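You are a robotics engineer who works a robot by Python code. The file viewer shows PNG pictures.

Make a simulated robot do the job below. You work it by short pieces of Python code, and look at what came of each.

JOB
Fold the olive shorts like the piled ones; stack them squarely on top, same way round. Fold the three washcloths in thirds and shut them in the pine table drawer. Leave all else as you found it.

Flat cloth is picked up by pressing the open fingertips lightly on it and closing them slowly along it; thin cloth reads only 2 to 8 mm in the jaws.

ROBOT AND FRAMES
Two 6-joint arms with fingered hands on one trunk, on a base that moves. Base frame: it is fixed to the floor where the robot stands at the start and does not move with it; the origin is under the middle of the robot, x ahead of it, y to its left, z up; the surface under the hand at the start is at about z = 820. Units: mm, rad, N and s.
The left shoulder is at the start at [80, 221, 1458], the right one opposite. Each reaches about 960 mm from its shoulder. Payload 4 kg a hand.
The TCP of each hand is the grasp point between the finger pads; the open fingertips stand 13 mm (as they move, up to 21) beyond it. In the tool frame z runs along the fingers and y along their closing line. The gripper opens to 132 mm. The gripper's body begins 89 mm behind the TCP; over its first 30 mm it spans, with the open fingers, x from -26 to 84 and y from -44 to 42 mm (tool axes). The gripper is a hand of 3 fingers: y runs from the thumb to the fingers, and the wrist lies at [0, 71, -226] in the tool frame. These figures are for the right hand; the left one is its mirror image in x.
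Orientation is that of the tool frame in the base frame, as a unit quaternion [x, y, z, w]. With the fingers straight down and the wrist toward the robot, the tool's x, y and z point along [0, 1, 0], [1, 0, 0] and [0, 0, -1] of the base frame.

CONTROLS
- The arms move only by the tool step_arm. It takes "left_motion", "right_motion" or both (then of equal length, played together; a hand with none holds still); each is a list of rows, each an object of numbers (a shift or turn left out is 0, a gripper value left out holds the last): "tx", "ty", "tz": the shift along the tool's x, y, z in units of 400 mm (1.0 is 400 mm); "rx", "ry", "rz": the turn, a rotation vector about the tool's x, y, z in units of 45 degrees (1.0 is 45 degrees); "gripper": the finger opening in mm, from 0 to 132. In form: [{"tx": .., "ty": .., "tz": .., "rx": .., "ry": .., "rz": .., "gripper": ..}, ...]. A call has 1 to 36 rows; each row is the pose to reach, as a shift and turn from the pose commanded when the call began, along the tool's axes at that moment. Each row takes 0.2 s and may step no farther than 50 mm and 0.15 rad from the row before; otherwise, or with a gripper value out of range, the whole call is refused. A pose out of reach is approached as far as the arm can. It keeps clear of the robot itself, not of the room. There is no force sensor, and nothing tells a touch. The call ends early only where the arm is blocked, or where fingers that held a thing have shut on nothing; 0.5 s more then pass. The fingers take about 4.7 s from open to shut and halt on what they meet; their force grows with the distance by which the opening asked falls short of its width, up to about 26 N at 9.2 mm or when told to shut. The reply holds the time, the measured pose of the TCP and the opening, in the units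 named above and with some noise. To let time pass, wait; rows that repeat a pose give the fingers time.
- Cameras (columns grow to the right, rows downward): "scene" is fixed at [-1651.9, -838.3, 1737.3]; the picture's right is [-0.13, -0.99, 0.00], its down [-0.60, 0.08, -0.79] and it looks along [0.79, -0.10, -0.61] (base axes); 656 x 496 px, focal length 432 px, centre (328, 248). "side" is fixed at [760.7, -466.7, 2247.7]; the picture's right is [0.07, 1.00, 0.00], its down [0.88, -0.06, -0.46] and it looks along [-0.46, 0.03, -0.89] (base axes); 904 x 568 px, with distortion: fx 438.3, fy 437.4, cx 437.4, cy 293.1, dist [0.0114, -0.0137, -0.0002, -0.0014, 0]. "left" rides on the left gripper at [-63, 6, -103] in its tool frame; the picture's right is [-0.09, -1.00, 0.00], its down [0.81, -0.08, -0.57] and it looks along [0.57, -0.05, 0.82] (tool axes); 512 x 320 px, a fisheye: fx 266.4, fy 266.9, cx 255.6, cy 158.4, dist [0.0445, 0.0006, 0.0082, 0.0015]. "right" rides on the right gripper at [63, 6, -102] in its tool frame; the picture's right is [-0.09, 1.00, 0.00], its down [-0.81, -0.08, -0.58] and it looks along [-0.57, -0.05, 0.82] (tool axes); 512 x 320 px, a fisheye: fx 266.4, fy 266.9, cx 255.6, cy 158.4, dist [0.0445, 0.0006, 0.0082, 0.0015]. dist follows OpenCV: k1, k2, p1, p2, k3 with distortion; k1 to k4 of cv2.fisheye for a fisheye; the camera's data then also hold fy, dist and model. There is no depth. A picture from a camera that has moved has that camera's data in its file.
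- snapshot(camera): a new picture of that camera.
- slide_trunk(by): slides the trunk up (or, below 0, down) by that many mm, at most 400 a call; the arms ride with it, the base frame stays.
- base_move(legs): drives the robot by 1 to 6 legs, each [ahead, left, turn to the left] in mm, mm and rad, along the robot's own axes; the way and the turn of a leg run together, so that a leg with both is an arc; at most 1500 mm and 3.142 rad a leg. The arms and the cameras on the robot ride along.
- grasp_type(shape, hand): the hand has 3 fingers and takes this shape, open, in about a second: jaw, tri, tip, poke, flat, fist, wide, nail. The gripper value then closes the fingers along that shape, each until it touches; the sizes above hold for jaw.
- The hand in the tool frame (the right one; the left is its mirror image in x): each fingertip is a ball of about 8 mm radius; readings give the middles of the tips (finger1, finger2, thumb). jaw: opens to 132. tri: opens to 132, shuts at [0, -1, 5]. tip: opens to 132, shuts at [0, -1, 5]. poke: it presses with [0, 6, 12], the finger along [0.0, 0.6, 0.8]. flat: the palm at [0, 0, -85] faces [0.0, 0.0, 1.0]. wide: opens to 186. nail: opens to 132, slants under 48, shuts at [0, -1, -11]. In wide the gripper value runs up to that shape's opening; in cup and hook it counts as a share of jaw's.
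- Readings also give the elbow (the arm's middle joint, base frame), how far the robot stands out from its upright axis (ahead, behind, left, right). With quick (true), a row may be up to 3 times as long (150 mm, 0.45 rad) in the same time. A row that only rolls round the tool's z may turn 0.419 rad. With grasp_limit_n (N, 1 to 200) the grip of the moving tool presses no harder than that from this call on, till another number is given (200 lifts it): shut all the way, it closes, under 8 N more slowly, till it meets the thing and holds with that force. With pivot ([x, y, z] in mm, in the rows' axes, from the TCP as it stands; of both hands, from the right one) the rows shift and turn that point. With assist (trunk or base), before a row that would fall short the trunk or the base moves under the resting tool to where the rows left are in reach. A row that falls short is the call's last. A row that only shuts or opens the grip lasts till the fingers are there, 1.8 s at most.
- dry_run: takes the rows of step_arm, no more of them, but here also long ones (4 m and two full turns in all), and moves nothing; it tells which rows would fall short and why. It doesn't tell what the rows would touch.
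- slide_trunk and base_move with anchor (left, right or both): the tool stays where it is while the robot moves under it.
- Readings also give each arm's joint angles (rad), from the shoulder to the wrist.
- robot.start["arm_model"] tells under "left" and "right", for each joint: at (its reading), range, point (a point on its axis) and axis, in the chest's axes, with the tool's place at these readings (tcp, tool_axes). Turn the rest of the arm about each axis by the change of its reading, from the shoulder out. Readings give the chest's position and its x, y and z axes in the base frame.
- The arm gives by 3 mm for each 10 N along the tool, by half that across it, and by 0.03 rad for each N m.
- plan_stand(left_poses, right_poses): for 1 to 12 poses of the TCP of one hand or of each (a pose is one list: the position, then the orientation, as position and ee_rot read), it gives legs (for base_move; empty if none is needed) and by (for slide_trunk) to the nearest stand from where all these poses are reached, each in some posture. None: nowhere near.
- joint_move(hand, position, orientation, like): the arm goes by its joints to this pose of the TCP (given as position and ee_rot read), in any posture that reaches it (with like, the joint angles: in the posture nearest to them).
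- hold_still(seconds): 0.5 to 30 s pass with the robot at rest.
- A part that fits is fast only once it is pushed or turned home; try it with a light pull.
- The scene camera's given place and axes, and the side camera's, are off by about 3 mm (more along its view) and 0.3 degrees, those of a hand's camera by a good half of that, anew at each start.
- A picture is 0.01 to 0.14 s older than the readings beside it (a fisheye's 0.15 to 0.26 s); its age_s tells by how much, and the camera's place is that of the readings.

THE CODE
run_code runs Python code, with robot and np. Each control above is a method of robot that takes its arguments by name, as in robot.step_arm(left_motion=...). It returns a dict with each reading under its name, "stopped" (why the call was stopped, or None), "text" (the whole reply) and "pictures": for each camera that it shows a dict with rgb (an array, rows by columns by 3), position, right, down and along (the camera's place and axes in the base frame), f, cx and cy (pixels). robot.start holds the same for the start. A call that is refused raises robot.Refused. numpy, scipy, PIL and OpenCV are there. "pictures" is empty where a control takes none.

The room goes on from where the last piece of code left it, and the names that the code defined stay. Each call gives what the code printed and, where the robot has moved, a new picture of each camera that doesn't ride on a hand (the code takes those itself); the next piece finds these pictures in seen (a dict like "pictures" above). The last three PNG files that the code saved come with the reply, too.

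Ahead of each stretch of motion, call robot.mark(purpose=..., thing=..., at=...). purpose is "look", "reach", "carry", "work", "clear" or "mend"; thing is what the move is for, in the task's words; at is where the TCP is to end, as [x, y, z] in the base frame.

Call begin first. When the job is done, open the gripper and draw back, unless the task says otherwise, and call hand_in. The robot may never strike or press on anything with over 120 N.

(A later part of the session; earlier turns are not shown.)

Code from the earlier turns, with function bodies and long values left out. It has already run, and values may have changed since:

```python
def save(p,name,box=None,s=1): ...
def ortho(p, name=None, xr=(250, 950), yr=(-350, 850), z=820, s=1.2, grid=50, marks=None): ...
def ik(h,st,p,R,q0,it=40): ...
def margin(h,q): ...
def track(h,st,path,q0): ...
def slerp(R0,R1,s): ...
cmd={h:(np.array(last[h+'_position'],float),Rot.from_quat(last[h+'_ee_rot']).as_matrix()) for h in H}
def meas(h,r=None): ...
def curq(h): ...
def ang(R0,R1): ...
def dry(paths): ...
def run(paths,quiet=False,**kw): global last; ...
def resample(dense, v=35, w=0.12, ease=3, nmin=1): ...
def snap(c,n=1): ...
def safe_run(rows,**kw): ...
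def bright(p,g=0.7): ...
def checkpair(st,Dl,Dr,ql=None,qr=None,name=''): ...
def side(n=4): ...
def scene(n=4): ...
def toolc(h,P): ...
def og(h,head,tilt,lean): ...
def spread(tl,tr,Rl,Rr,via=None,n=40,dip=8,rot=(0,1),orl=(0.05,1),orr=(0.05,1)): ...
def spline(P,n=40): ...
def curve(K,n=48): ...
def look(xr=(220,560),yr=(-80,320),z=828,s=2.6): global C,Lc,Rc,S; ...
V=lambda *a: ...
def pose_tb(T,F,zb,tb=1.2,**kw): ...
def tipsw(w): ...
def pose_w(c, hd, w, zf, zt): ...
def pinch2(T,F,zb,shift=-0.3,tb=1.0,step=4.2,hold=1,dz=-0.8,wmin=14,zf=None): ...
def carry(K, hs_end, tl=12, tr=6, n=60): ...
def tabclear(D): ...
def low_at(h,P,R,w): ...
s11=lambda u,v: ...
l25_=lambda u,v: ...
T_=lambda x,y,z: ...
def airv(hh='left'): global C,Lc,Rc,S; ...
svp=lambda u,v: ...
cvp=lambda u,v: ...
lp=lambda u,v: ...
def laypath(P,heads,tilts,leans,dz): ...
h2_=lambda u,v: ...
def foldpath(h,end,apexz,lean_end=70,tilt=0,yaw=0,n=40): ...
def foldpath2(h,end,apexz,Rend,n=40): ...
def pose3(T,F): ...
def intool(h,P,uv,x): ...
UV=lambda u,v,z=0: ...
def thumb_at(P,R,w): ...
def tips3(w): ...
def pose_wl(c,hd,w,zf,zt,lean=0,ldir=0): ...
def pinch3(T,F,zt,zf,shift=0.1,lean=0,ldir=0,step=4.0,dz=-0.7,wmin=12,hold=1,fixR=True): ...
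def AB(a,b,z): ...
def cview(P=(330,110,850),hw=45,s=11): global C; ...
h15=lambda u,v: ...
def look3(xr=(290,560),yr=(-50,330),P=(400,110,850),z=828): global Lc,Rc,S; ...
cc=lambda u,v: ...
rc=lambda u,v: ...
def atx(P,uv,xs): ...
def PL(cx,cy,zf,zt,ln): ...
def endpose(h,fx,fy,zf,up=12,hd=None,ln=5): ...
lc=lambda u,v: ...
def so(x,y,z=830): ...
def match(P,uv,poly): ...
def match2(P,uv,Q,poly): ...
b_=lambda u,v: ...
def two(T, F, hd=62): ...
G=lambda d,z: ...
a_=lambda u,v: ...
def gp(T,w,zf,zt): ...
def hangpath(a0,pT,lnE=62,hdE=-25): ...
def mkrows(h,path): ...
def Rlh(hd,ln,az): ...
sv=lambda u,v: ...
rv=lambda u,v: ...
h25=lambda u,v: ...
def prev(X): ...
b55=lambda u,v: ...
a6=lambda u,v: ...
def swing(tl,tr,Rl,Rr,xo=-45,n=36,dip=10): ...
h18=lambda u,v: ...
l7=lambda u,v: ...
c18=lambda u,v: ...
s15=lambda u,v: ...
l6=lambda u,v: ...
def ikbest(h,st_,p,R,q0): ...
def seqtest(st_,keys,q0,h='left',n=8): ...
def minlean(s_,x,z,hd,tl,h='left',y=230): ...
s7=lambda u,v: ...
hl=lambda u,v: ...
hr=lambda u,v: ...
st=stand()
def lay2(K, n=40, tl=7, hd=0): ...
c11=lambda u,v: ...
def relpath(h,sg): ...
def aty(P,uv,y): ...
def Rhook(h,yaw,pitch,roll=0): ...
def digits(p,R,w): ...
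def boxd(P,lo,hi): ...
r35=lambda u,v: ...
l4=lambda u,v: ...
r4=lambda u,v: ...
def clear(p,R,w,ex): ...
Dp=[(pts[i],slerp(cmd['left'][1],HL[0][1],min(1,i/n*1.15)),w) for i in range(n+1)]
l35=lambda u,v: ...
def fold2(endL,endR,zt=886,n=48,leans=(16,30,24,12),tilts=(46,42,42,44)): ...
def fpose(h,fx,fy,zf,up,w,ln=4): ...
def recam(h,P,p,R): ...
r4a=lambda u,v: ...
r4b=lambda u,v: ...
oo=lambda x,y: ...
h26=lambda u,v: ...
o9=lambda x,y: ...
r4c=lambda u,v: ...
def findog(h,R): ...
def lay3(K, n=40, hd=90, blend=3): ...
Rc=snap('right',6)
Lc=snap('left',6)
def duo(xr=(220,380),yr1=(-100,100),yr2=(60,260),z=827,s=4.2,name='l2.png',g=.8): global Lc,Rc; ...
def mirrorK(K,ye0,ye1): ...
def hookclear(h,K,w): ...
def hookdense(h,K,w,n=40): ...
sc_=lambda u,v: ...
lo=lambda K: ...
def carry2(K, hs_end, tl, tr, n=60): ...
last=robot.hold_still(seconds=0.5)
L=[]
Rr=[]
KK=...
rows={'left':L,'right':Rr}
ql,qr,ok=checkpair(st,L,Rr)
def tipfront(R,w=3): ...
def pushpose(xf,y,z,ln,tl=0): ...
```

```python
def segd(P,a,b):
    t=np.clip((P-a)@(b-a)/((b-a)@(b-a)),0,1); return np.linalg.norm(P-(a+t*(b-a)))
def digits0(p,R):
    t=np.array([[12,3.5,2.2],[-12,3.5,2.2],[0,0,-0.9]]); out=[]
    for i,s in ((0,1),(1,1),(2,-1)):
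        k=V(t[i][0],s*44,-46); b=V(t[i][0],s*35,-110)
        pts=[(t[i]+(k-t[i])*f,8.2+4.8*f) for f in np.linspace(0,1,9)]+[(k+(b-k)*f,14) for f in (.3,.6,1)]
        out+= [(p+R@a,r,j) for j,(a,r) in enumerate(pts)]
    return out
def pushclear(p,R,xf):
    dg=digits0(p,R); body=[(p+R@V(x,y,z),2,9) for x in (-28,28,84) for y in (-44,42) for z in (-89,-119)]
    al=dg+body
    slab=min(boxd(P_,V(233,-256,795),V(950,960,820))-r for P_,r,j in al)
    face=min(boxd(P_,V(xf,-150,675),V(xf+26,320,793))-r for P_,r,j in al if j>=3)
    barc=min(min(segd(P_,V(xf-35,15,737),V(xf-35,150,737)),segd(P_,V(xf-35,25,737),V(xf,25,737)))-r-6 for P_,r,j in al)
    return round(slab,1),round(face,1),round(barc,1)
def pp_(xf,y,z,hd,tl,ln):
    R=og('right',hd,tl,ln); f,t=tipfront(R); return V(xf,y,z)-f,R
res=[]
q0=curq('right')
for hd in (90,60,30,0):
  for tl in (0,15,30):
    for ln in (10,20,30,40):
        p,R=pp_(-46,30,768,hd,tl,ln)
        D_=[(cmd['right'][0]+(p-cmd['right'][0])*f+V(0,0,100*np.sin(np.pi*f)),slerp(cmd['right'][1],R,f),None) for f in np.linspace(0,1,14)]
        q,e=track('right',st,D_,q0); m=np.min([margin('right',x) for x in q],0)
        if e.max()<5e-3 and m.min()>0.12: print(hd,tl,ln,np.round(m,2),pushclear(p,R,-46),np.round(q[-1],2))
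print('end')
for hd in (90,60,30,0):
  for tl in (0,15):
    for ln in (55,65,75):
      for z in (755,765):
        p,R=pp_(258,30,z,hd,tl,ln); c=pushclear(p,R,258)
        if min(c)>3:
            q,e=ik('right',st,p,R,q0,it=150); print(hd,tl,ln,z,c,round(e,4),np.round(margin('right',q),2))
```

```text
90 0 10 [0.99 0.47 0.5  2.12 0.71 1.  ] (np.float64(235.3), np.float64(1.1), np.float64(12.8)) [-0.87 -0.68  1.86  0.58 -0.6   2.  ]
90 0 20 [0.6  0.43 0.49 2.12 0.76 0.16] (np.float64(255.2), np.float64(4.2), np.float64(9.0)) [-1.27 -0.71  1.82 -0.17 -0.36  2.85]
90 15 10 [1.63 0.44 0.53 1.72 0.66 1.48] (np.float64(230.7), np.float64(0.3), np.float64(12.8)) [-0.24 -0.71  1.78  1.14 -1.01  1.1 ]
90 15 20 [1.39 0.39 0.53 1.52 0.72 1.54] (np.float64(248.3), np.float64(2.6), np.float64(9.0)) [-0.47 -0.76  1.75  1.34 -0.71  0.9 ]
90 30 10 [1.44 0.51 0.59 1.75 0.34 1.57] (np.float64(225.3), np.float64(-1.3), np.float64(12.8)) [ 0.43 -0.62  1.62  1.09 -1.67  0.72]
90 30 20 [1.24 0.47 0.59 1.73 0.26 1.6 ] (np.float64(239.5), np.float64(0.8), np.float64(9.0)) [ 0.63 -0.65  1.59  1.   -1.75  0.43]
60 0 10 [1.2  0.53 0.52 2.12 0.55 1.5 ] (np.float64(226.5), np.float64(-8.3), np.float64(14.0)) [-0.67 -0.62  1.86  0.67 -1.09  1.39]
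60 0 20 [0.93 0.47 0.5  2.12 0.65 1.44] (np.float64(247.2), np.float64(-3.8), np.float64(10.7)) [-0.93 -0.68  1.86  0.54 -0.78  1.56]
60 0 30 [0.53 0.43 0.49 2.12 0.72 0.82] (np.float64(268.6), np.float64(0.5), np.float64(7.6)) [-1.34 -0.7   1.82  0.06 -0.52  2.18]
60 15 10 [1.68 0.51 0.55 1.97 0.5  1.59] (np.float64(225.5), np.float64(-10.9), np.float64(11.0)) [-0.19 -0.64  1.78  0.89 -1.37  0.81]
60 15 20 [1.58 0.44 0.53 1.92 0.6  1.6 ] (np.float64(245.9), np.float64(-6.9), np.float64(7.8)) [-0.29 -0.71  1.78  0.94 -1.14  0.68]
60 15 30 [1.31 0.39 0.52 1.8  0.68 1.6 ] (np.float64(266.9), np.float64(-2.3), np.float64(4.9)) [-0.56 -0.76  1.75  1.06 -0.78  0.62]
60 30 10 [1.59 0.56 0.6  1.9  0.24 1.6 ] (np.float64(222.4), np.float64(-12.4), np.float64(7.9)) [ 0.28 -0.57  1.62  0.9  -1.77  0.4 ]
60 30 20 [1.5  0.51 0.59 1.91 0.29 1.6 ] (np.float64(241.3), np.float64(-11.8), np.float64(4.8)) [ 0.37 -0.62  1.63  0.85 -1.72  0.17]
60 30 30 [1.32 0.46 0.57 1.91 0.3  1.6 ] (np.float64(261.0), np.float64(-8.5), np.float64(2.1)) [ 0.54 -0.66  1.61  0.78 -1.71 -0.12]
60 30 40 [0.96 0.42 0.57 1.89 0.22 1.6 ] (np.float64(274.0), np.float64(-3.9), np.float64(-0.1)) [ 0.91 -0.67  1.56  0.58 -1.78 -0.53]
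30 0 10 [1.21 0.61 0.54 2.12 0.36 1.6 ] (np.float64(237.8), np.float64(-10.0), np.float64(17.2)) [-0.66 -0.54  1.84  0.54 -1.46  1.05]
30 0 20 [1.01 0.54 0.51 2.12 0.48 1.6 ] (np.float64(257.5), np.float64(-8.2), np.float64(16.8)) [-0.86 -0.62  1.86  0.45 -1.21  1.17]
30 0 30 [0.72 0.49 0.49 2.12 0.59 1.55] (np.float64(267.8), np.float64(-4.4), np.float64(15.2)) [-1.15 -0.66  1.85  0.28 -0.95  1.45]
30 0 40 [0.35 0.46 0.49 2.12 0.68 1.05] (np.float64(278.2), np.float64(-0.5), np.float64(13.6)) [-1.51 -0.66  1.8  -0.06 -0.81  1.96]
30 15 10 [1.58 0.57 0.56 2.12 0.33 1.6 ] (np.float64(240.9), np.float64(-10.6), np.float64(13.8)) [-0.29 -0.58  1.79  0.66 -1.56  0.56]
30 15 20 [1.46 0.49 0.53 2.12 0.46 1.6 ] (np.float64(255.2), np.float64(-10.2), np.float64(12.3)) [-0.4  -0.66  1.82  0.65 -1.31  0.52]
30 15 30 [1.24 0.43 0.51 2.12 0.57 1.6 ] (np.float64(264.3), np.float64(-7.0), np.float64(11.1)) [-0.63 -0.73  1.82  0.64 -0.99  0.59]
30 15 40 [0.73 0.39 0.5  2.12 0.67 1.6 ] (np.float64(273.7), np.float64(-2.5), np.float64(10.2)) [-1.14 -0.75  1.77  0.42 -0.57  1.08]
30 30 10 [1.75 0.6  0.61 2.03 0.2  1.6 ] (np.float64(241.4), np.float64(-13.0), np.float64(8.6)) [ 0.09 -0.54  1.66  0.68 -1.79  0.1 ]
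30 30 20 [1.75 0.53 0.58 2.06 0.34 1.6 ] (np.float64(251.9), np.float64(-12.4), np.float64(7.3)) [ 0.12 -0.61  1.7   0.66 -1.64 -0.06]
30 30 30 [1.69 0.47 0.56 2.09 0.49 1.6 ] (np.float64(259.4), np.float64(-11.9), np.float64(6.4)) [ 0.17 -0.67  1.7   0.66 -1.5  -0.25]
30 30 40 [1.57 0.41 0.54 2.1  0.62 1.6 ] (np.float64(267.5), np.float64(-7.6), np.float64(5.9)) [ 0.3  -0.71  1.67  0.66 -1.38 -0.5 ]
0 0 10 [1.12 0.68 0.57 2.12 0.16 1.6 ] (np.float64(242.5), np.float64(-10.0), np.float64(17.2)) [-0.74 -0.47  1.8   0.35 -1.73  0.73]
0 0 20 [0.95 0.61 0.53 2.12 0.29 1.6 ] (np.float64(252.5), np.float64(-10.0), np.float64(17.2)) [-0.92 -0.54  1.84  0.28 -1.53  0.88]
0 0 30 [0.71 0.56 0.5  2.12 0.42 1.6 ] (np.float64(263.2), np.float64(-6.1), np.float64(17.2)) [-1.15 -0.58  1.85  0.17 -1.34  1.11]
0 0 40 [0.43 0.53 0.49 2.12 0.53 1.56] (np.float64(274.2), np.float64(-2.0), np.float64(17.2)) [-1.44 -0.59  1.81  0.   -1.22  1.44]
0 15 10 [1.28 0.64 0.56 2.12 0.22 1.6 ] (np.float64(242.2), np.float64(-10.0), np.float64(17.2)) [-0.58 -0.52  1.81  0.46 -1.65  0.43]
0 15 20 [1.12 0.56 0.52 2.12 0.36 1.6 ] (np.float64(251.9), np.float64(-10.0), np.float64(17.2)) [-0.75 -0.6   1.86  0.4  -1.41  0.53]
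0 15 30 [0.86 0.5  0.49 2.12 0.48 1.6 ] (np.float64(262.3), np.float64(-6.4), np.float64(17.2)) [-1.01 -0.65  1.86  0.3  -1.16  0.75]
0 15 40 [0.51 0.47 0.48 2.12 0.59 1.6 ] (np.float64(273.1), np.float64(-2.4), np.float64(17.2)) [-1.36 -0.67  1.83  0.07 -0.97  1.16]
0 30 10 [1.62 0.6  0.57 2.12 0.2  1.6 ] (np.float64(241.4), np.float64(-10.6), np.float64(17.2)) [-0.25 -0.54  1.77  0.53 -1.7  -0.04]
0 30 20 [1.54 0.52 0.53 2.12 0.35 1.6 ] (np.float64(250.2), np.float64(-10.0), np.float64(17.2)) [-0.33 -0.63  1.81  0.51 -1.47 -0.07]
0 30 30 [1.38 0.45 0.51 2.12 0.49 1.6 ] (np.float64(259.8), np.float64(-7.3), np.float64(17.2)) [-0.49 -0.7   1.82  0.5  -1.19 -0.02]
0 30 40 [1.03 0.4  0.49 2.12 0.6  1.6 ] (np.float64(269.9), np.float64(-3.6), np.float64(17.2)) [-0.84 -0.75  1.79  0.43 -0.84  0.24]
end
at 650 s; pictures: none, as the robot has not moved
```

```python
out=[]
for hd in (90,70,45,20,0):
  for tl in (0,15,30):
    for ln in (55,65,75,85):
      for y in (0,15,30):
        for z in (750,756,762,768):
          p,R=pp_(258,y,z,hd,tl,ln); c=pushclear(p,R,258)
          out.append((min(c[0],c[2]),hd,tl,ln,y,z,tuple(map(float,c))))
out.sort(reverse=True)
for o in [o for o in out if o[1]==90][:14]+[o for o in out if o[4]==30][:10]:
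    p,R=pp_(258,o[4],o[5],*o[1:4]); q,e=ik('right',st,p,R,q0,it=150); print(o,round(e,4),np.round(margin('right',q),2))
```

```text
(np.float64(9.8), 90, 15, 75, 0, 768, (10.2, 11.1, 9.8)) 0.0001 [1.8  1.13 0.68 0.96 0.88 2.3 ]
(np.float64(9.0), 90, 0, 75, 0, 768, (11.1, 15.5, 9.0)) 0.0 [1.65 1.04 0.8  0.46 1.24 2.08]
(np.float64(8.8), 90, 30, 75, 0, 768, (8.8, 5.8, 11.4)) 0.006 [1.63 1.42 0.18 1.25 0.57 2.16]
(np.float64(8.6), 90, 30, 65, 0, 762, (10.9, 5.3, 8.6)) 0.0004 [1.63 1.25 0.59 1.32 0.6  2.57]
(np.float64(7.5), 90, 15, 65, 0, 762, (10.4, 10.3, 7.5)) 0.0 [1.8  1.05 0.89 1.13 0.97 2.65]
(np.float64(6.8), 90, 30, 85, 0, 768, (12.5, 6.0, 6.8)) 0.0939 [1.62 1.49 0.   1.2  0.52 1.89]
(np.float64(6.7), 90, 0, 65, 0, 762, (11.5, 14.4, 6.7)) 0.0004 [1.66 0.97 1.01 0.78 1.41 2.51]
(np.float64(6.4), 90, 0, 65, 0, 768, (6.4, 14.4, 10.2)) 0.0002 [1.66 0.96 1.05 0.81 1.43 2.54]
(np.float64(6.0), 90, 30, 75, 0, 762, (14.7, 5.8, 6.0)) 0.0262 [1.63 1.51 0.   1.23 0.56 2.06]
(np.float64(5.8), 90, 30, 55, 0, 756, (8.4, 4.6, 5.8)) 0.0005 [1.64 1.2  0.74 1.39 0.62 2.86]
(np.float64(5.8), 90, 0, 55, 0, 762, (5.8, 12.8, 6.5)) 0.0005 [1.68 0.94 1.18 1.25 1.47 2.93]
(np.float64(5.5), 90, 15, 65, 0, 768, (5.5, 10.3, 10.2)) 0.0 [1.8  1.04 0.93 1.15 0.98 2.68]
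(np.float64(5.3), 90, 15, 85, 0, 768, (14.4, 11.5, 5.3)) 0.0488 [1.8  1.27 0.33 0.82 0.74 1.93]
(np.float64(5.2), 90, 15, 55, 0, 756, (9.2, 9.1, 5.2)) 0.0 [1.81 1.03 1.03 1.31 1.   2.97]
(np.float64(-0.3), 70, 15, 85, 30, 750, (1.6, 11.3, -0.3)) 0.0006 [1.76 1.16 0.6  0.83 1.09 1.83]
(np.float64(-1.8), 90, 30, 55, 30, 768, (1.7, 4.6, -1.8)) 0.0001 [1.75 1.14 0.86 1.34 0.69 2.93]
(np.float64(-1.8), 90, 15, 55, 30, 768, (0.2, 9.1, -1.8)) 0.0008 [1.8  1.   1.1  1.27 1.1  2.97]
(np.float64(-1.8), 90, 0, 55, 30, 768, (1.2, 12.8, -1.8)) 0.0 [1.55 0.95 1.2  1.21 1.58 2.89]
(np.float64(-3.2), 70, 0, 65, 30, 768, (-2.0, 12.2, -3.2)) 0.0001 [1.54 0.95 1.14 1.31 1.62 2.81]
(np.float64(-3.4), 70, 15, 85, 30, 756, (-3.4, 11.3, 5.4)) 0.0003 [1.76 1.13 0.67 0.86 1.1  1.87]
(np.float64(-3.5), 45, 15, 85, 30, 756, (-3.5, 11.7, -3.2)) 0.0001 [1.67 1.04 0.87 1.06 1.46 1.8 ]
(np.float64(-3.7), 90, 15, 65, 30, 768, (5.5, 10.3, -3.7)) 0.0 [1.8  1.04 0.93 1.05 1.07 2.65]
(np.float64(-3.7), 90, 0, 65, 30, 768, (6.4, 14.4, -3.7)) 0.0 [1.53 0.98 1.03 0.63 1.52 2.43]
(np.float64(-3.7), 45, 0, 75, 30, 768, (-3.5, 12.7, -3.7)) 0.0009 [1.48 0.97 1.09 1.68 1.81 2.76]
at 650 s; pictures: none, as the robot has not moved
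```

```python
pS,RS=pp_(-55,0,767,90,15,21)
p0,R0=cmd['right']; n=50
Kp=[p0,p0+V(0,0,26),V(118,-4,812),V(40,-2,856),V(-48,2,846),V(pS[0]-3,pS[1],800),pS]
Pp=curve(Kp,n); Dr=[(Pp[i],slerp(R0,RS,np.clip((i/n-0.12)/0.7,0,1)),None if i<10 else 0.) for i in range(n+1)]
p1,R1=cmd['left']; RLe=og('left',90,0,14)
Kl=[p1,p1+V(0,-1,24),V(137,212,815),V(139,210,862),V(141,210,885),V(142,210,893),V(142,210,895)]
Pl=curve(Kl,n); Dl=[(Pl[i],slerp(R1,RLe,np.clip((i/n-0.12)/0.6,0,1)),None) for i in range(n+1)]
ql,qr,ok=checkpair(st,Dl,Dr)
print([pushclear(p,R,-46)[1:] for p,R,_ in Dr[20::3]], [int(min(boxd(P_,V(-46,-150,675),V(-20,320,793))-r for P_,r,j in digits0(p,R))) for p,R,_ in Dr[20::3]])
print(tabclear({'left':Dl,'right':Dr[:15]}), np.min([clear(p,R,42,232)['sideL'] for p,R,_ in Dl],0), np.min([clear(p,R,26,232)['sideR'] for p,R,_ in Dr],0))
def pushat(xf):
    f=np.clip((xf+46)/304,0,1); ln=21+49*(np.clip(f/0.9,0,1)**1.1)
    return pp_(xf,0+4.3*f-2*f,767-2*f,90,15,ln)
Dp=[pushat(x)+(None,) for x in np.linspace(-55,258,60)]
checkpair(st,[Dl[-1]]*60,Dp,ql,qr); print(np.min([pushclear(p,R,max(x,-46)) for (p,R,_),x in zip(Dp,np.linspace(-55,258,60))],0))
rows=resample({'left':Dl,'right':Dr},v=26,w=0.1,ease=4); print(len(rows['left']),dry(rows))
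print(dry({'left':rows['left'][::3]+[rows['left'][-1]]*21,'right':rows['right'][::3]+[rows['right'][-1]]+Dp[2::3]}))
```

```text
Traceback (most recent call last):
  File "code367", line 8, in <module>
    ql,qr,ok=checkpair(st,Dl,Dr)
             ~~~~~~~~~^^^^^^^^^^
  File "code35", line 4, in checkpair
    d=[armdist(st,x,y) for x,y in zip(a,b)]
       ~~~~~~~^^^^^^^^
  File "code32", line 8, in armdist
    def armdist(st,ql,qr): return min(segd(*a,*b) for a in armsegs('left',st,ql) for b in armsegs('right',st,qr))
                                  ~~~^^^^^^^^^^^^^^^^^^^^^^^^^^^^^^^^^^^^^^^^^^^^^^^^^^^^^^^^^^^^^^^^^^^^^^^^^^^^
  File "code32", line 8, in <genexpr>
    def armdist(st,ql,qr): return min(segd(*a,*b) for a in armsegs('left',st,ql) for b in armsegs('right',st,qr))
                                      ~~~~^^^^^^^
TypeError: segd() takes 3 positional arguments but 4 were given
at 650 s; pictures: none, as the robot has not moved
```

```python
def ptseg(P,a,b):
    t=np.clip((P-a)@(b-a)/((b-a)@(b-a)),0,1); return np.linalg.norm(P-(a+t*(b-a)))
def segd(*a):
    if len(a)==3: return ptseg(*a)
    return min(ptseg(a[0]+(a[1]-a[0])*f,a[2],a[3]) for f in np.linspace(0,1,12))
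ql,qr,ok=checkpair(st,Dl,Dr)
print([tuple(map(float,pushclear(p,R,-46)[1:])) for p,R,_ in Dr[20::3]], [int(min(boxd(P_,V(-46,-150,675),V(-20,320,793))-r for P_,r,j in digits0(p,R))) for p,R,_ in Dr[20::3]])
print(tabclear({'left':Dl,'right':Dr[:15]}), np.min([clear(p,R,42,232)['sideL'] for p,R,_ in Dl],0), np.min([clear(p,R,26,232)['sideR'] for p,R,_ in Dr],0))
def pushat(xf):
    f=np.clip((xf+46)/304,0,1); ln=21+49*(np.clip(f/0.9,0,1)**1.1)
    return pp_(xf,0+4.3*f-2*f,767-2*f,90,15,ln)
Dp=[pushat(x)+(None,) for x in np.linspace(-55,258,60)]
checkpair(st,[Dl[-1]]*60,Dp,ql,qr); print(np.min([pushclear(p,R,max(x,-46)) for (p,R,_),x in zip(Dp,np.linspace(-55,258,60))],0))
rows=resample({'left':Dl,'right':Dr},v=26,w=0.1,ease=4); print(len(rows['left']),dry(rows))
rr_=rows['right'][::3]+[rows['right'][-1]]+Dp[2::3]; ll_=rows['left'][::3]; ll_=ll_+[rows['left'][-1]]*(len(rr_)-len(ll_))
print(dry({'left':ll_,'right':rr_}))
```

```text
errL 0.001 errR 0.001 marL [1.49 0.82 0.54 2.21 0.64 1.17] marR [1.12 0.29 0.47 1.85 0.38 1.57] dist 188
[(102.2, 146.8), (85.9, 134.3), (72.0, 120.8), (64.0, 107.9), (56.5, 97.0), (49.2, 82.3), (36.1, 64.5), (24.6, 47.5), (17.5, 33.5), (14.5, 22.1), (11.8, 12.3)] [99, 79, 61, 51, 43, 36, 24, 14, 12, 11, 8]
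(np.float64(15.1), np.float64(124.4)) [24.3 24.7 91.5] [ 57.4  57.  134.3]
 errL 0.001 errR 0.001 marL [1.67 0.83 0.54 2.21 0.64 1.35] marR [1.22 0.37 0.8  1.04 0.47 2.46] dist 246
[10.6  2.9  6.6]
17 right hand would fall short: row 13, 14, 15, 16, 17 (row 13: the arm would meet the robot's body; short by 9.0 mm and 0.017 rad; no clear posture reaches the last pose from here; it does with the base 100.0 mm ahead and 0.0 to the left; it does with the tool turned by [0.192, -0.175, 0.017] rad about the base axes; with assist the robot looks for a place from which the rows are in reach)
left fingertips at the last pose, as now bent (base frame): [[155.0, 239.0, 892.0], [132.0, 239.0, 887.0], [143.0, 182.0, 891.0]]
right fingertips at the last pose, as now bent (base frame): [[-60.0, -17.0, 760.0], [-82.0, -17.0, 751.0], [-75.0, 25.0, 767.0]]
right hand would fall short: row 5, 6, 7, 8, 9, 10, 11, 12, 13, 14 (row 5: the arm would meet the robot's body; short by 9.0 mm and 0.017 rad; another posture of the arm reaches the last pose; with assist the robot looks for a place from which the rows are in reach)
left fingertips at the last pose, as now bent (base frame): [[155.0, 239.0, 892.0], [132.0, 239.0, 887.0], [143.0, 182.0, 891.0]]
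right fingertips at the last pose, as now bent (base frame): [[257.0, -14.0, 762.0], [249.0, -14.0, 740.0], [242.0, 27.0, 755.0]]
at 650 s; pictures: scene, side
```

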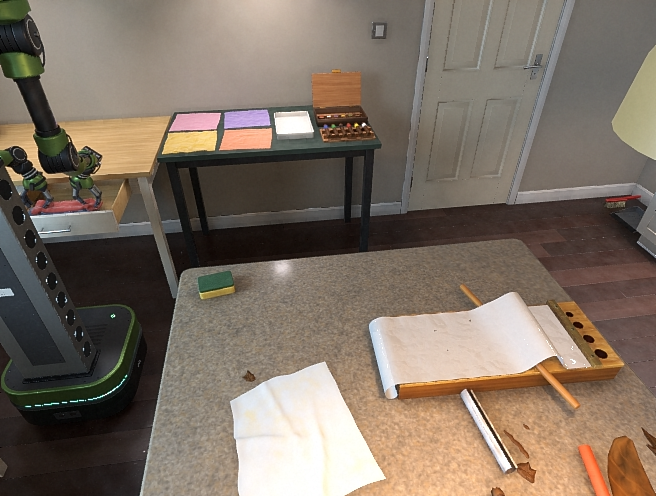

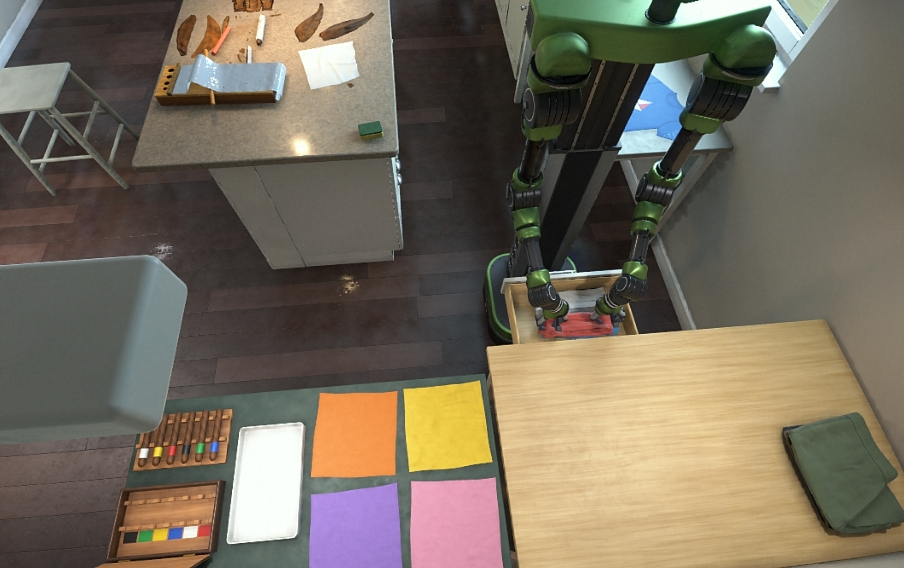

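```python
def build(y0,tl0,ln0,hd0=90,tl1=8):
    pS,RS=pp_(-55,y0,767,hd0,tl0,ln0); n=50; p0,R0=cmd['right']
    Kp=[p0,p0+V(0,0,26),V(118,-4,812),V(40,y0*.4,856),V(-48,y0*.8+2,846),V(pS[0]-3,pS[1],800),pS]
    Pp=curve(Kp,n); Dr=[(Pp[i],slerp(R0,RS,np.clip((i/n-0.12)/0.85,0,1)),None if i<10 else 0.) for i in range(n+1)]
    def pushat(xf):
        f=np.clip((xf+46)/304,0,1); g=np.clip(f/0.9,0,1)
        return pp_(xf,y0+2.3*f,767-2*f,hd0+(90-hd0)*g,tl0+(tl1-tl0)*g,ln0+(70-ln0)*g**1.3)
    return Dr,pushat
for y0 in (0,8):
  for tl0 in (-8,-3,2,7):
    for ln0 in (14,18,22):
        Dr,pushat=build(y0,tl0,ln0); Dp=[pushat(x)+(None,) for x in np.linspace(-55,258,20)]
        q,e=track('right',st,Dr[::2]+Dp,curq('right')); m=np.min([margin('right',x) for x in q],0)
        t=dry({'right':Dr[4::4]+[Dr[-1]]+Dp}).split('\n')[0][:110]
        print(y0,tl0,ln0,round(e.max(),3),np.round(m,2),np.min([pushclear(p,R,max(x,-46)) for (p,R,_),x in zip(Dp,np.linspace(-55,258,20))],0),t)
```

```text
0 -8 14 0.001 [0.72 0.37 0.41 0.86 0.68 0.38] [11.2  3.   6.4] every row is in reach
0 -8 18 0.001 [0.53 0.36 0.41 0.86 0.7  0.01] [11.2  4.3  6.4] every row is in reach
0 -8 22 0.384 [0.32 0.35 0.41 0.86 0.72 0.  ] [11.2  5.6  6.5] right hand would fall short: row 12, 13, 14 (row 12: joint 6 at its end (1 is at the shoulder); short by 17.0 
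0 -3 14 0.001 [0.86 0.35 0.42 0.86 0.67 0.74] [11.2  2.7  6.4] every row is in reach
0 -3 18 0.001 [0.63 0.33 0.42 0.86 0.69 0.24] [11.2  4.   6.4] every row is in reach
0 -3 22 0.407 [0.35 0.32 0.42 0.86 0.71 0.  ] [11.2  5.2  6.5] every row is in reach
0 2 14 0.001 [1.08 0.33 0.43 0.86 0.66 1.24] [11.2  2.4  6.4] every row is in reach
0 2 18 0.001 [0.83 0.31 0.42 0.86 0.68 0.9 ] [11.2  3.5  6.4] every row is in reach
0 2 22 0.172 [0.51 0.3  0.42 0.86 0.7  0.  ] [11.2  4.7  6.5] right hand would fall short: row 15 (row 15: the arm can't take that pose from this posture; short by 13.0 mm 
0 7 14 0.001 [1.42 0.32 0.44 0.86 0.64 1.46] [11.2  2.   6.4] every row is in reach
0 7 18 0.001 [1.24 0.3  0.43 0.86 0.66 1.48] [11.2  3.1  6.4] every row is in reach
0 7 22 0.001 [0.82 0.28 0.43 0.86 0.68 1.32] [11.2  4.1  6.5] every row is in reach
8 -8 14 0.001 [0.68 0.39 0.42 0.82 0.68 0.32] [11.2  3.   1.5] every row is in reach
8 -8 18 0.021 [0.51 0.37 0.41 0.82 0.7  0.  ] [11.2  4.3  1.5] every row is in reach
8 -8 22 0.376 [0.32 0.36 0.41 0.82 0.72 0.  ] [11.2  5.6  1.5] right hand would fall short: row 12, 13, 14 (row 12: joint 6 at its end (1 is at the shoulder); short by 17.0 
8 -3 14 0.001 [0.8  0.36 0.42 0.82 0.67 0.63] [11.2  2.7  1.5] every row is in reach
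8 -3 18 0.001 [0.59 0.35 0.42 0.82 0.69 0.15] [11.2  4.   1.5] every row is in reach
8 -3 22 0.406 [0.34 0.33 0.42 0.82 0.71 0.  ] [11.2  5.2  1.5] right hand would fall short: row 12, 13, 14 (row 12: joint 6 at its end (1 is at the shoulder); short by 8.0 m
8 2 14 0.001 [0.98 0.34 0.43 0.82 0.66 1.1 ] [11.2  2.4  1.5] every row is in reach
8 2 18 0.001 [0.75 0.33 0.43 0.82 0.68 0.66] [11.2  3.5  1.5] every row is in reach
8 2 22 0.288 [0.46 0.31 0.42 0.82 0.7  0.  ] [11.2  4.7  1.5] every row is in reach
8 7 14 0.001 [1.26 0.33 0.44 0.82 0.64 1.45] [11.2  2.   1.5] every row is in reach
8 7 18 0.001 [1.05 0.31 0.44 0.82 0.67 1.42] [11.2  3.1  1.5] every row is in reach
8 7 22 0.001 [0.66 0.29 0.44 0.82 0.68 0.58] [11.2  4.1  1.5] every row is in reach
at 650 s; pictures: scene, side
```

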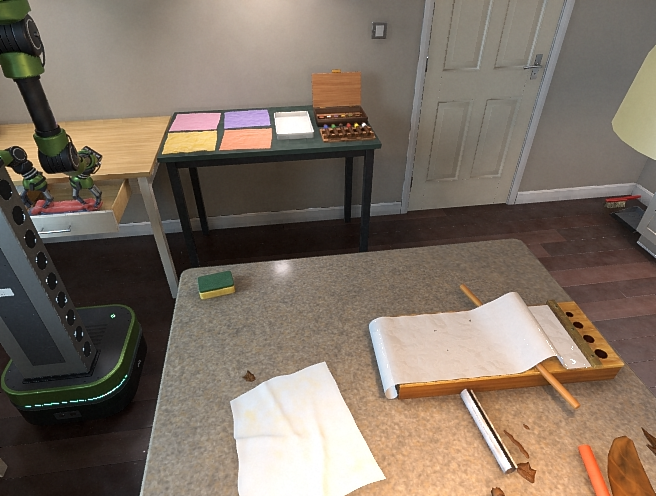

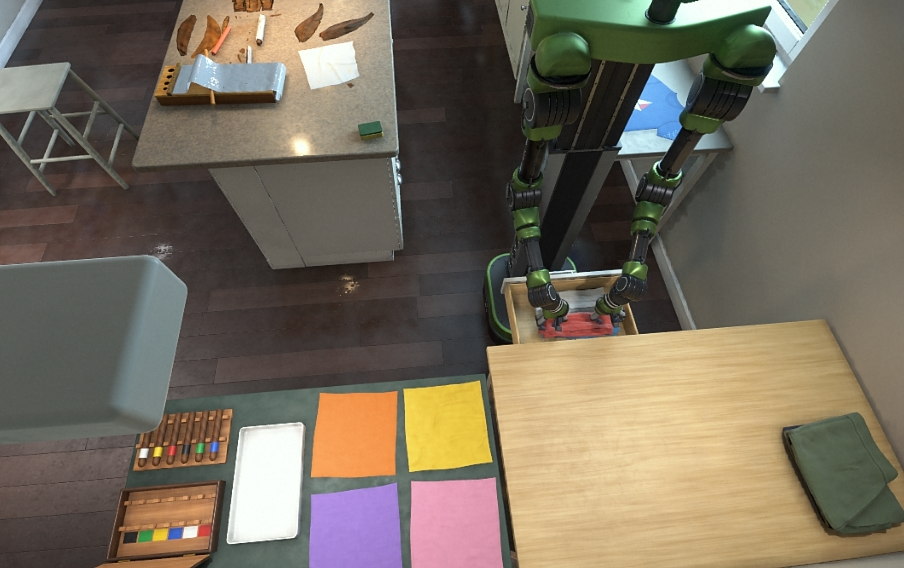

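```python
Dr,pushat=build(0,5,17)
Dr=[(p+V(-2.5,0,0)*min(1,max(0,(i-25)/12)),R,g) for i,(p,R,g) in enumerate(Dr)]
print([int(min(boxd(P_,V(-46,-150,675),V(-20,320,793))-r for P_,r,j in digits0(p,R))) for p,R,_ in Dr[20::3]],[float(pushclear(p,R,-46)[2]) for p,R,_ in Dr[44::2]])
rows=resample({'left':Dl,'right':Dr},v=22,w=0.1,ease=4)
k=6
robot.mark(purpose='clear',thing='red washcloth',at=[142,210,895])
t=dry(rows); print(t.split('\n')[0])
if 'every row is in reach' in t:
    robot.mark(purpose='reach',thing='pine table drawer',at=[float(v) for v in np.round(Dr[-1][0])])
    run(rows)
S=side(10); Lc=snap('left',5); Rc=snap('right',3)
ortho(bright(S,.85),'o.png',(-100,230),(-150,330),z=718,s=2.4)
save(bright(Lc,.8),'l.png',None,2.6); cview((100,110,730))
```

```text
[99, 80, 62, 52, 45, 37, 24, 16, 15, 13, 11] [35.6, 27.8, 20.7, 14.2]
every row is in reach
t 654.0 stopped: None stand [-251.1  111.     0.  1475. ]
  left [141.2 209.5 894.6] dev [-0.8 -0.5 -0.4] ang 0.002 w 40.6 q [-0.2  -0.31  2.01  0.65 -1.36  1.65] tips [[-11.9, 28.9, 4.9], [12.3, 29.2, 4.1], [-0.3, -29.5, 4.5]]
  right [-77.4   3.2 766.1] dev [ 0.31 -0.09  0.22] ang 0.003 w 0.0 q [-0.64 -0.78  1.82  1.   -0.55  1.34] tips [[11.6, 5.1, 4.9], [-11.6, 4.4, 3.8], [0.5, -4.7, 2.1]]
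at 654 s; pictures: scene, side, o.png, l.png, c.png
```

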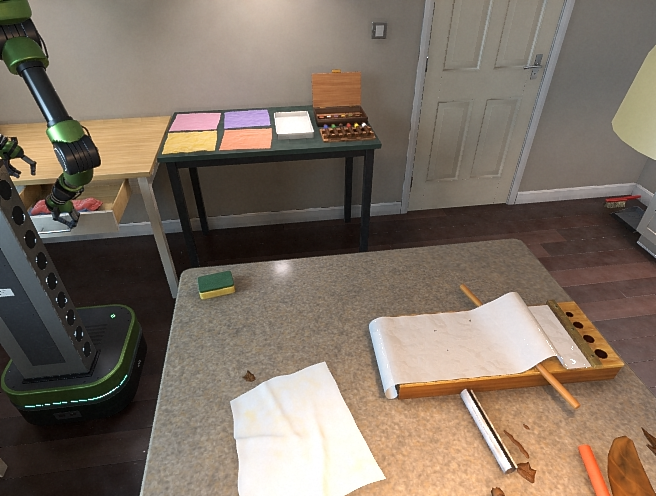

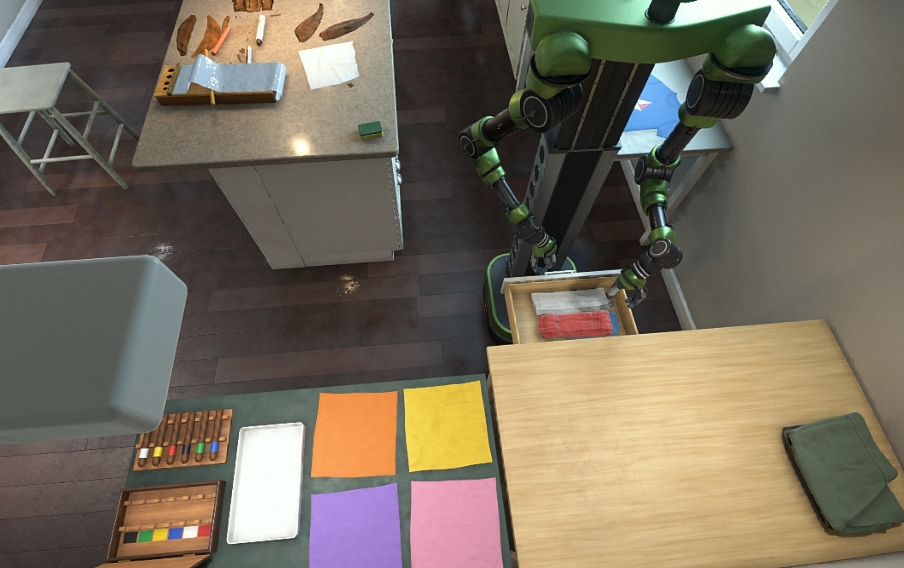

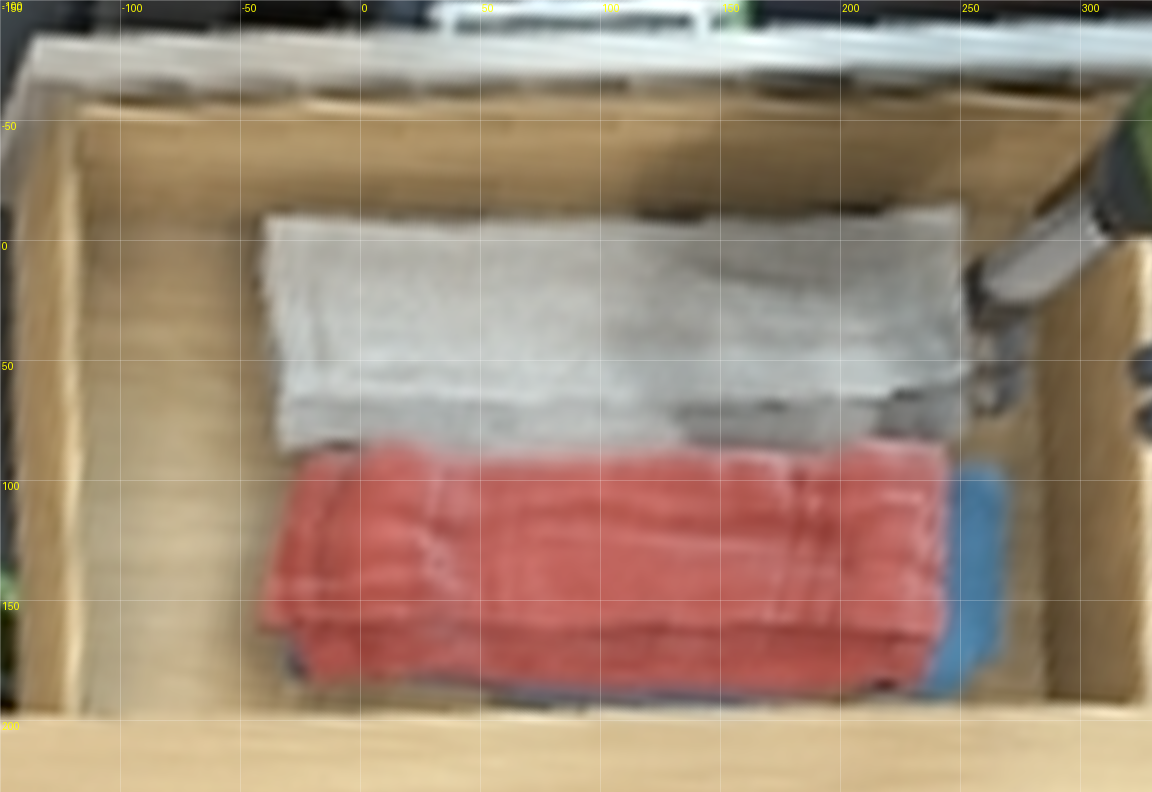

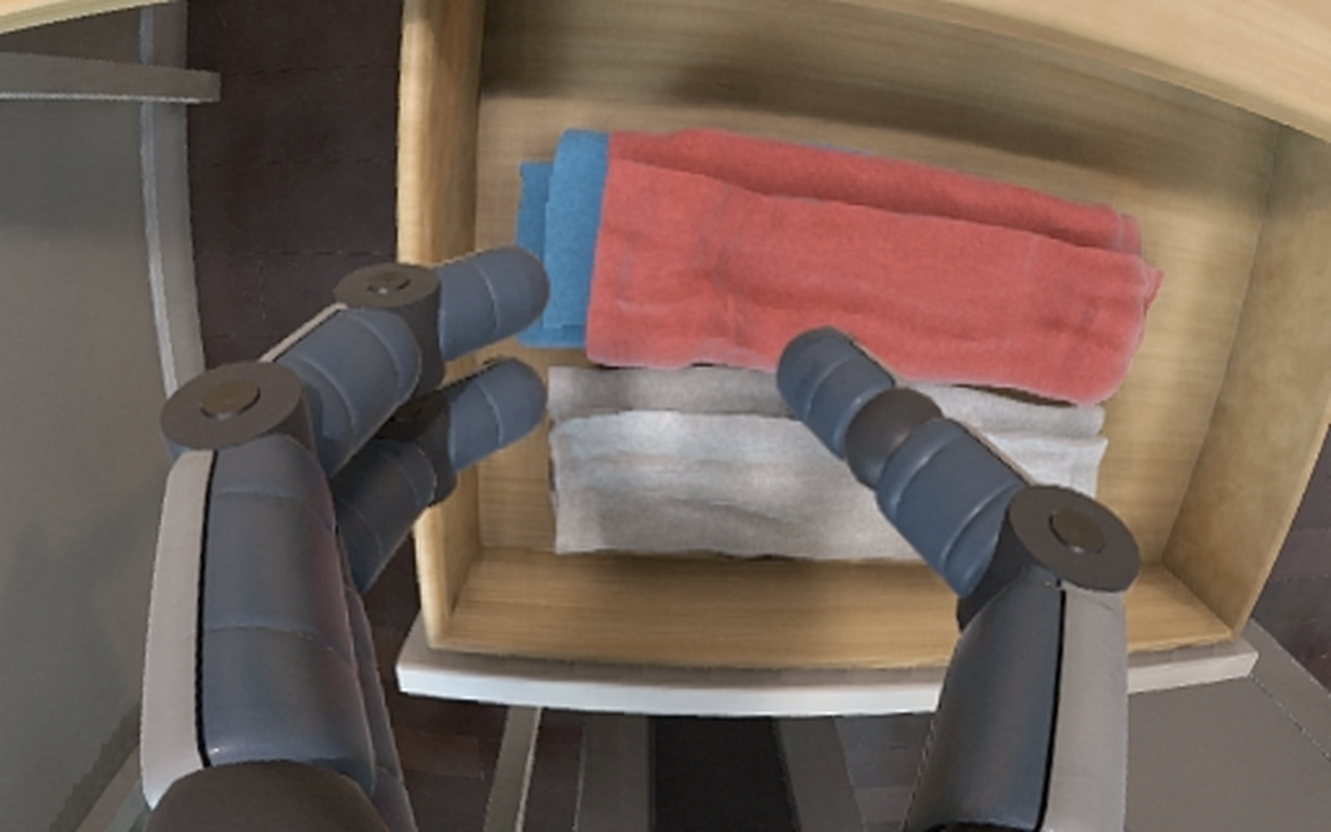

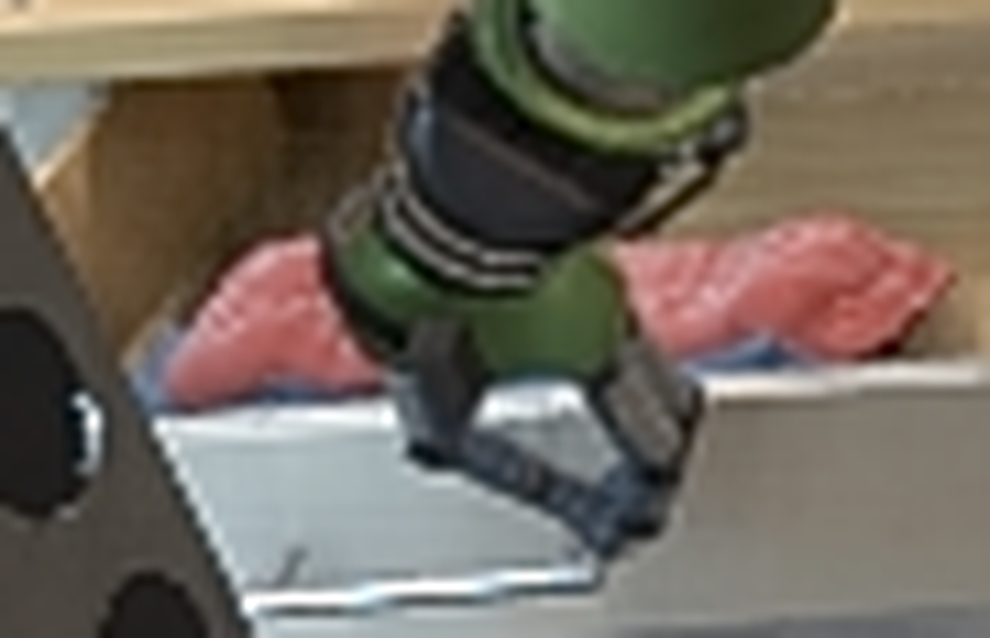

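```python
robot.mark(purpose='work',thing='pine table drawer',at=[float(v) for v in np.round(pushat(258)[0])])
xs=[-53,-49,-45.5,-42,-37,-30,-21,-10]; x=-10
while x<205: x+=14; xs.append(x)
xs+= [xs[-1]+11,xs[-1]+19,xs[-1]+24,xs[-1]+27]
print(xs[-1],len(xs))
rows={'right':[pushat(x)+(None,) for x in xs]}
print(max(ang(a[1],b[1]) for a,b in zip(rows['right'],rows['right'][1:])))
ok=safe_run(rows)
Lc=snap('left',4); Rc=snap('right',4); C=scene(6)
save(np.hstack([bright(Lc,.8)['rgb'],bright(Rc,.8)['rgb']]),'l.png',None,1.7); save(bright(C,.75),'c.png',(10,130,170,240),7)
```

```text
241 28
0.060162955485413575
t 660.1 stopped: None stand [-251.1  111.     0.  1475. ]
  left [141.2 209.6 894.6] dev [-0.8 -0.4 -0.4] ang 0.002 w 40.6 q [-0.2  -0.31  2.01  0.65 -1.36  1.65] tips [[-11.9, 28.9, 4.9], [12.3, 29.2, 4.1], [-0.3, -29.5, 4.5]]
  right [221.2   4.2 752.4] dev [-5.19 -1.13 -2.35] ang 0.006 w 0.0 q [-0.06 -0.15  0.92  2.   -0.88 -0.59] tips [[12.7, 2.1, 2.4], [-12.0, 2.4, 5.3], [0.3, -4.7, 3.6]]
at 660 s; pictures: scene, side, l.png, c.png
```

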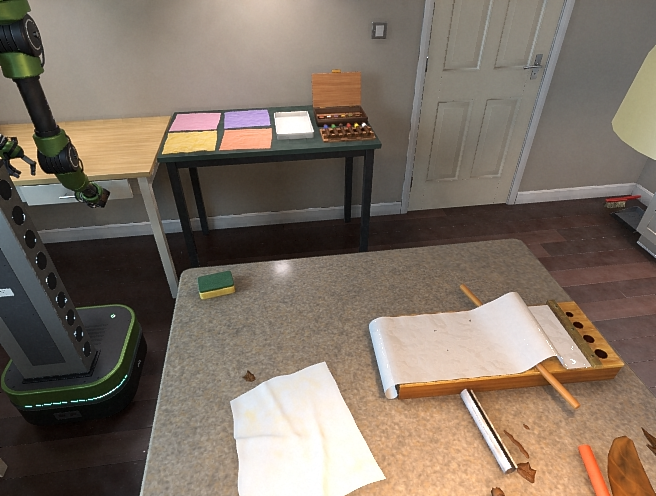

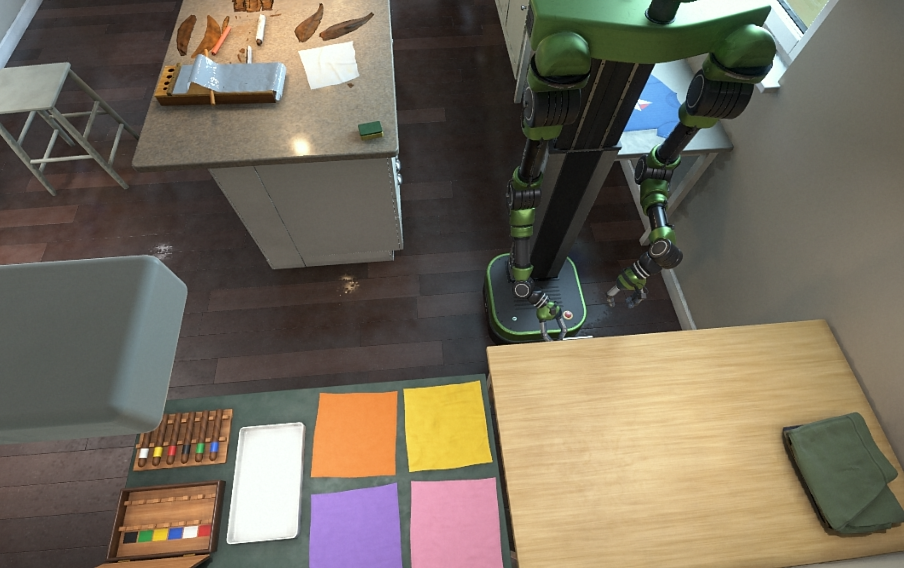

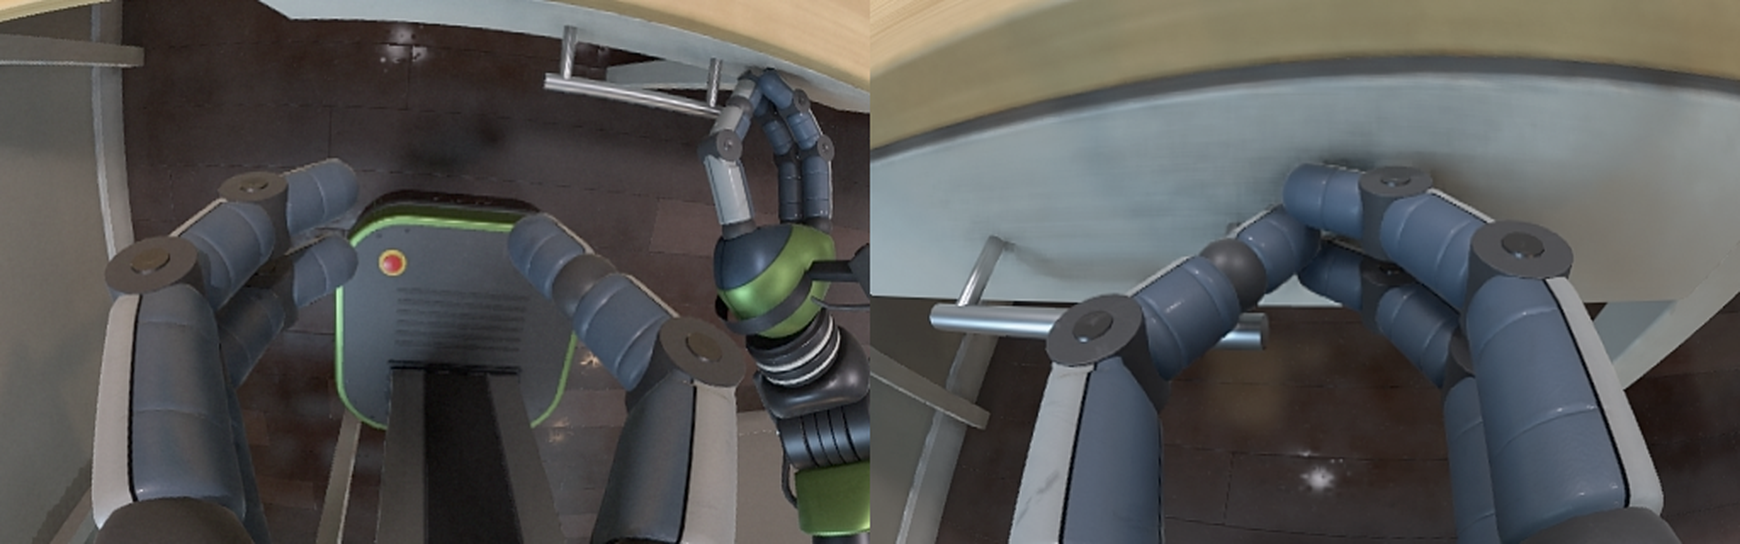

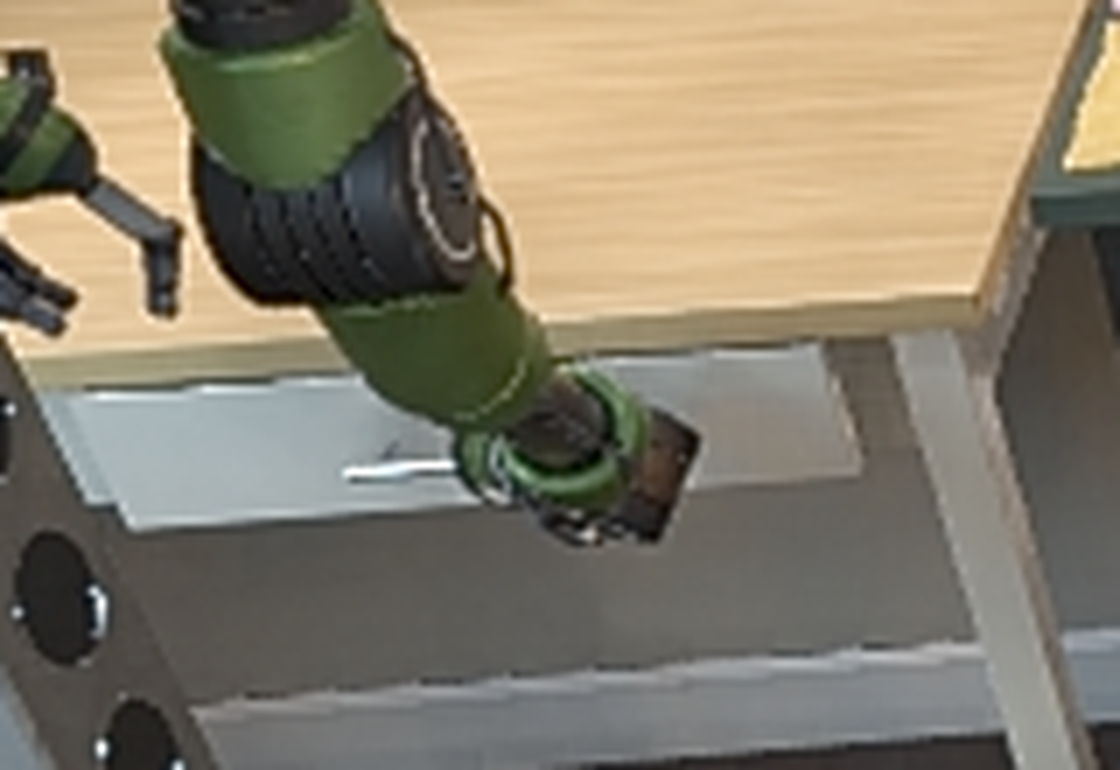

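```python
def facex():
    p,R=meas('right'); return max((p+R@V(*t))[0] for t in last['right_fingertips'])+8
def pa(x):
    p,R=pushat(min(x,258)); return (p+V(max(0,x-258),0,1.0),R,None)
ok=safe_run({'right':[pa(x) for x in (244,248,252,256,259,261)]}); print('face',facex())
x=261; prev=meas('right')[0][0]
for i in range(5):
    dv=meas('right')[0][0]-cmd['right'][0][0]
    if dv<-7.5: break
    x+=2.5; run({'right':[pa(x)]},quiet=True); now=meas('right')[0][0]
    print(x,'tcp',now,'moved',round(now-prev,1),'dev',round(now-cmd['right'][0][0],1),'face',round(facex(),1))
    if now-prev<0.9: break
    prev=now
Lc=snap('left',4); Rc=snap('right',4); C=scene(8)
save(np.hstack([bright(Lc,.8)['rgb'],bright(Rc,.8)['rgb']]),'l.png',None,1.7); save(bright(C,.75),'c.png',(10,130,170,240),7)
```

```text
t 661.6 stopped: None stand [-251.2  111.     0.  1475. ]
  left [141.3 209.7 894.5] dev [-0.7 -0.3 -0.5] ang 0.002 w 40.6 q [-0.2  -0.31  2.01  0.65 -1.36  1.65] tips [[-11.9, 28.9, 4.9], [12.3, 29.2, 4.1], [-0.3, -29.5, 4.5]]
  right [241.2   4.4 753.5] dev [-5.19 -1.06 -2.14] ang 0.009 w 0.0 q [-0.05 -0.1   0.88  1.99 -0.88 -0.58] tips [[12.7, 2.1, 2.4], [-12.0, 1.9, 4.1], [-0.2, -6.7, 2.0]]
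face 256.13979464797796
263.5 tcp 241.9 moved 0.7 dev -7.0 face 256.8
at 662 s; pictures: scene, side, l.png, c.png
```

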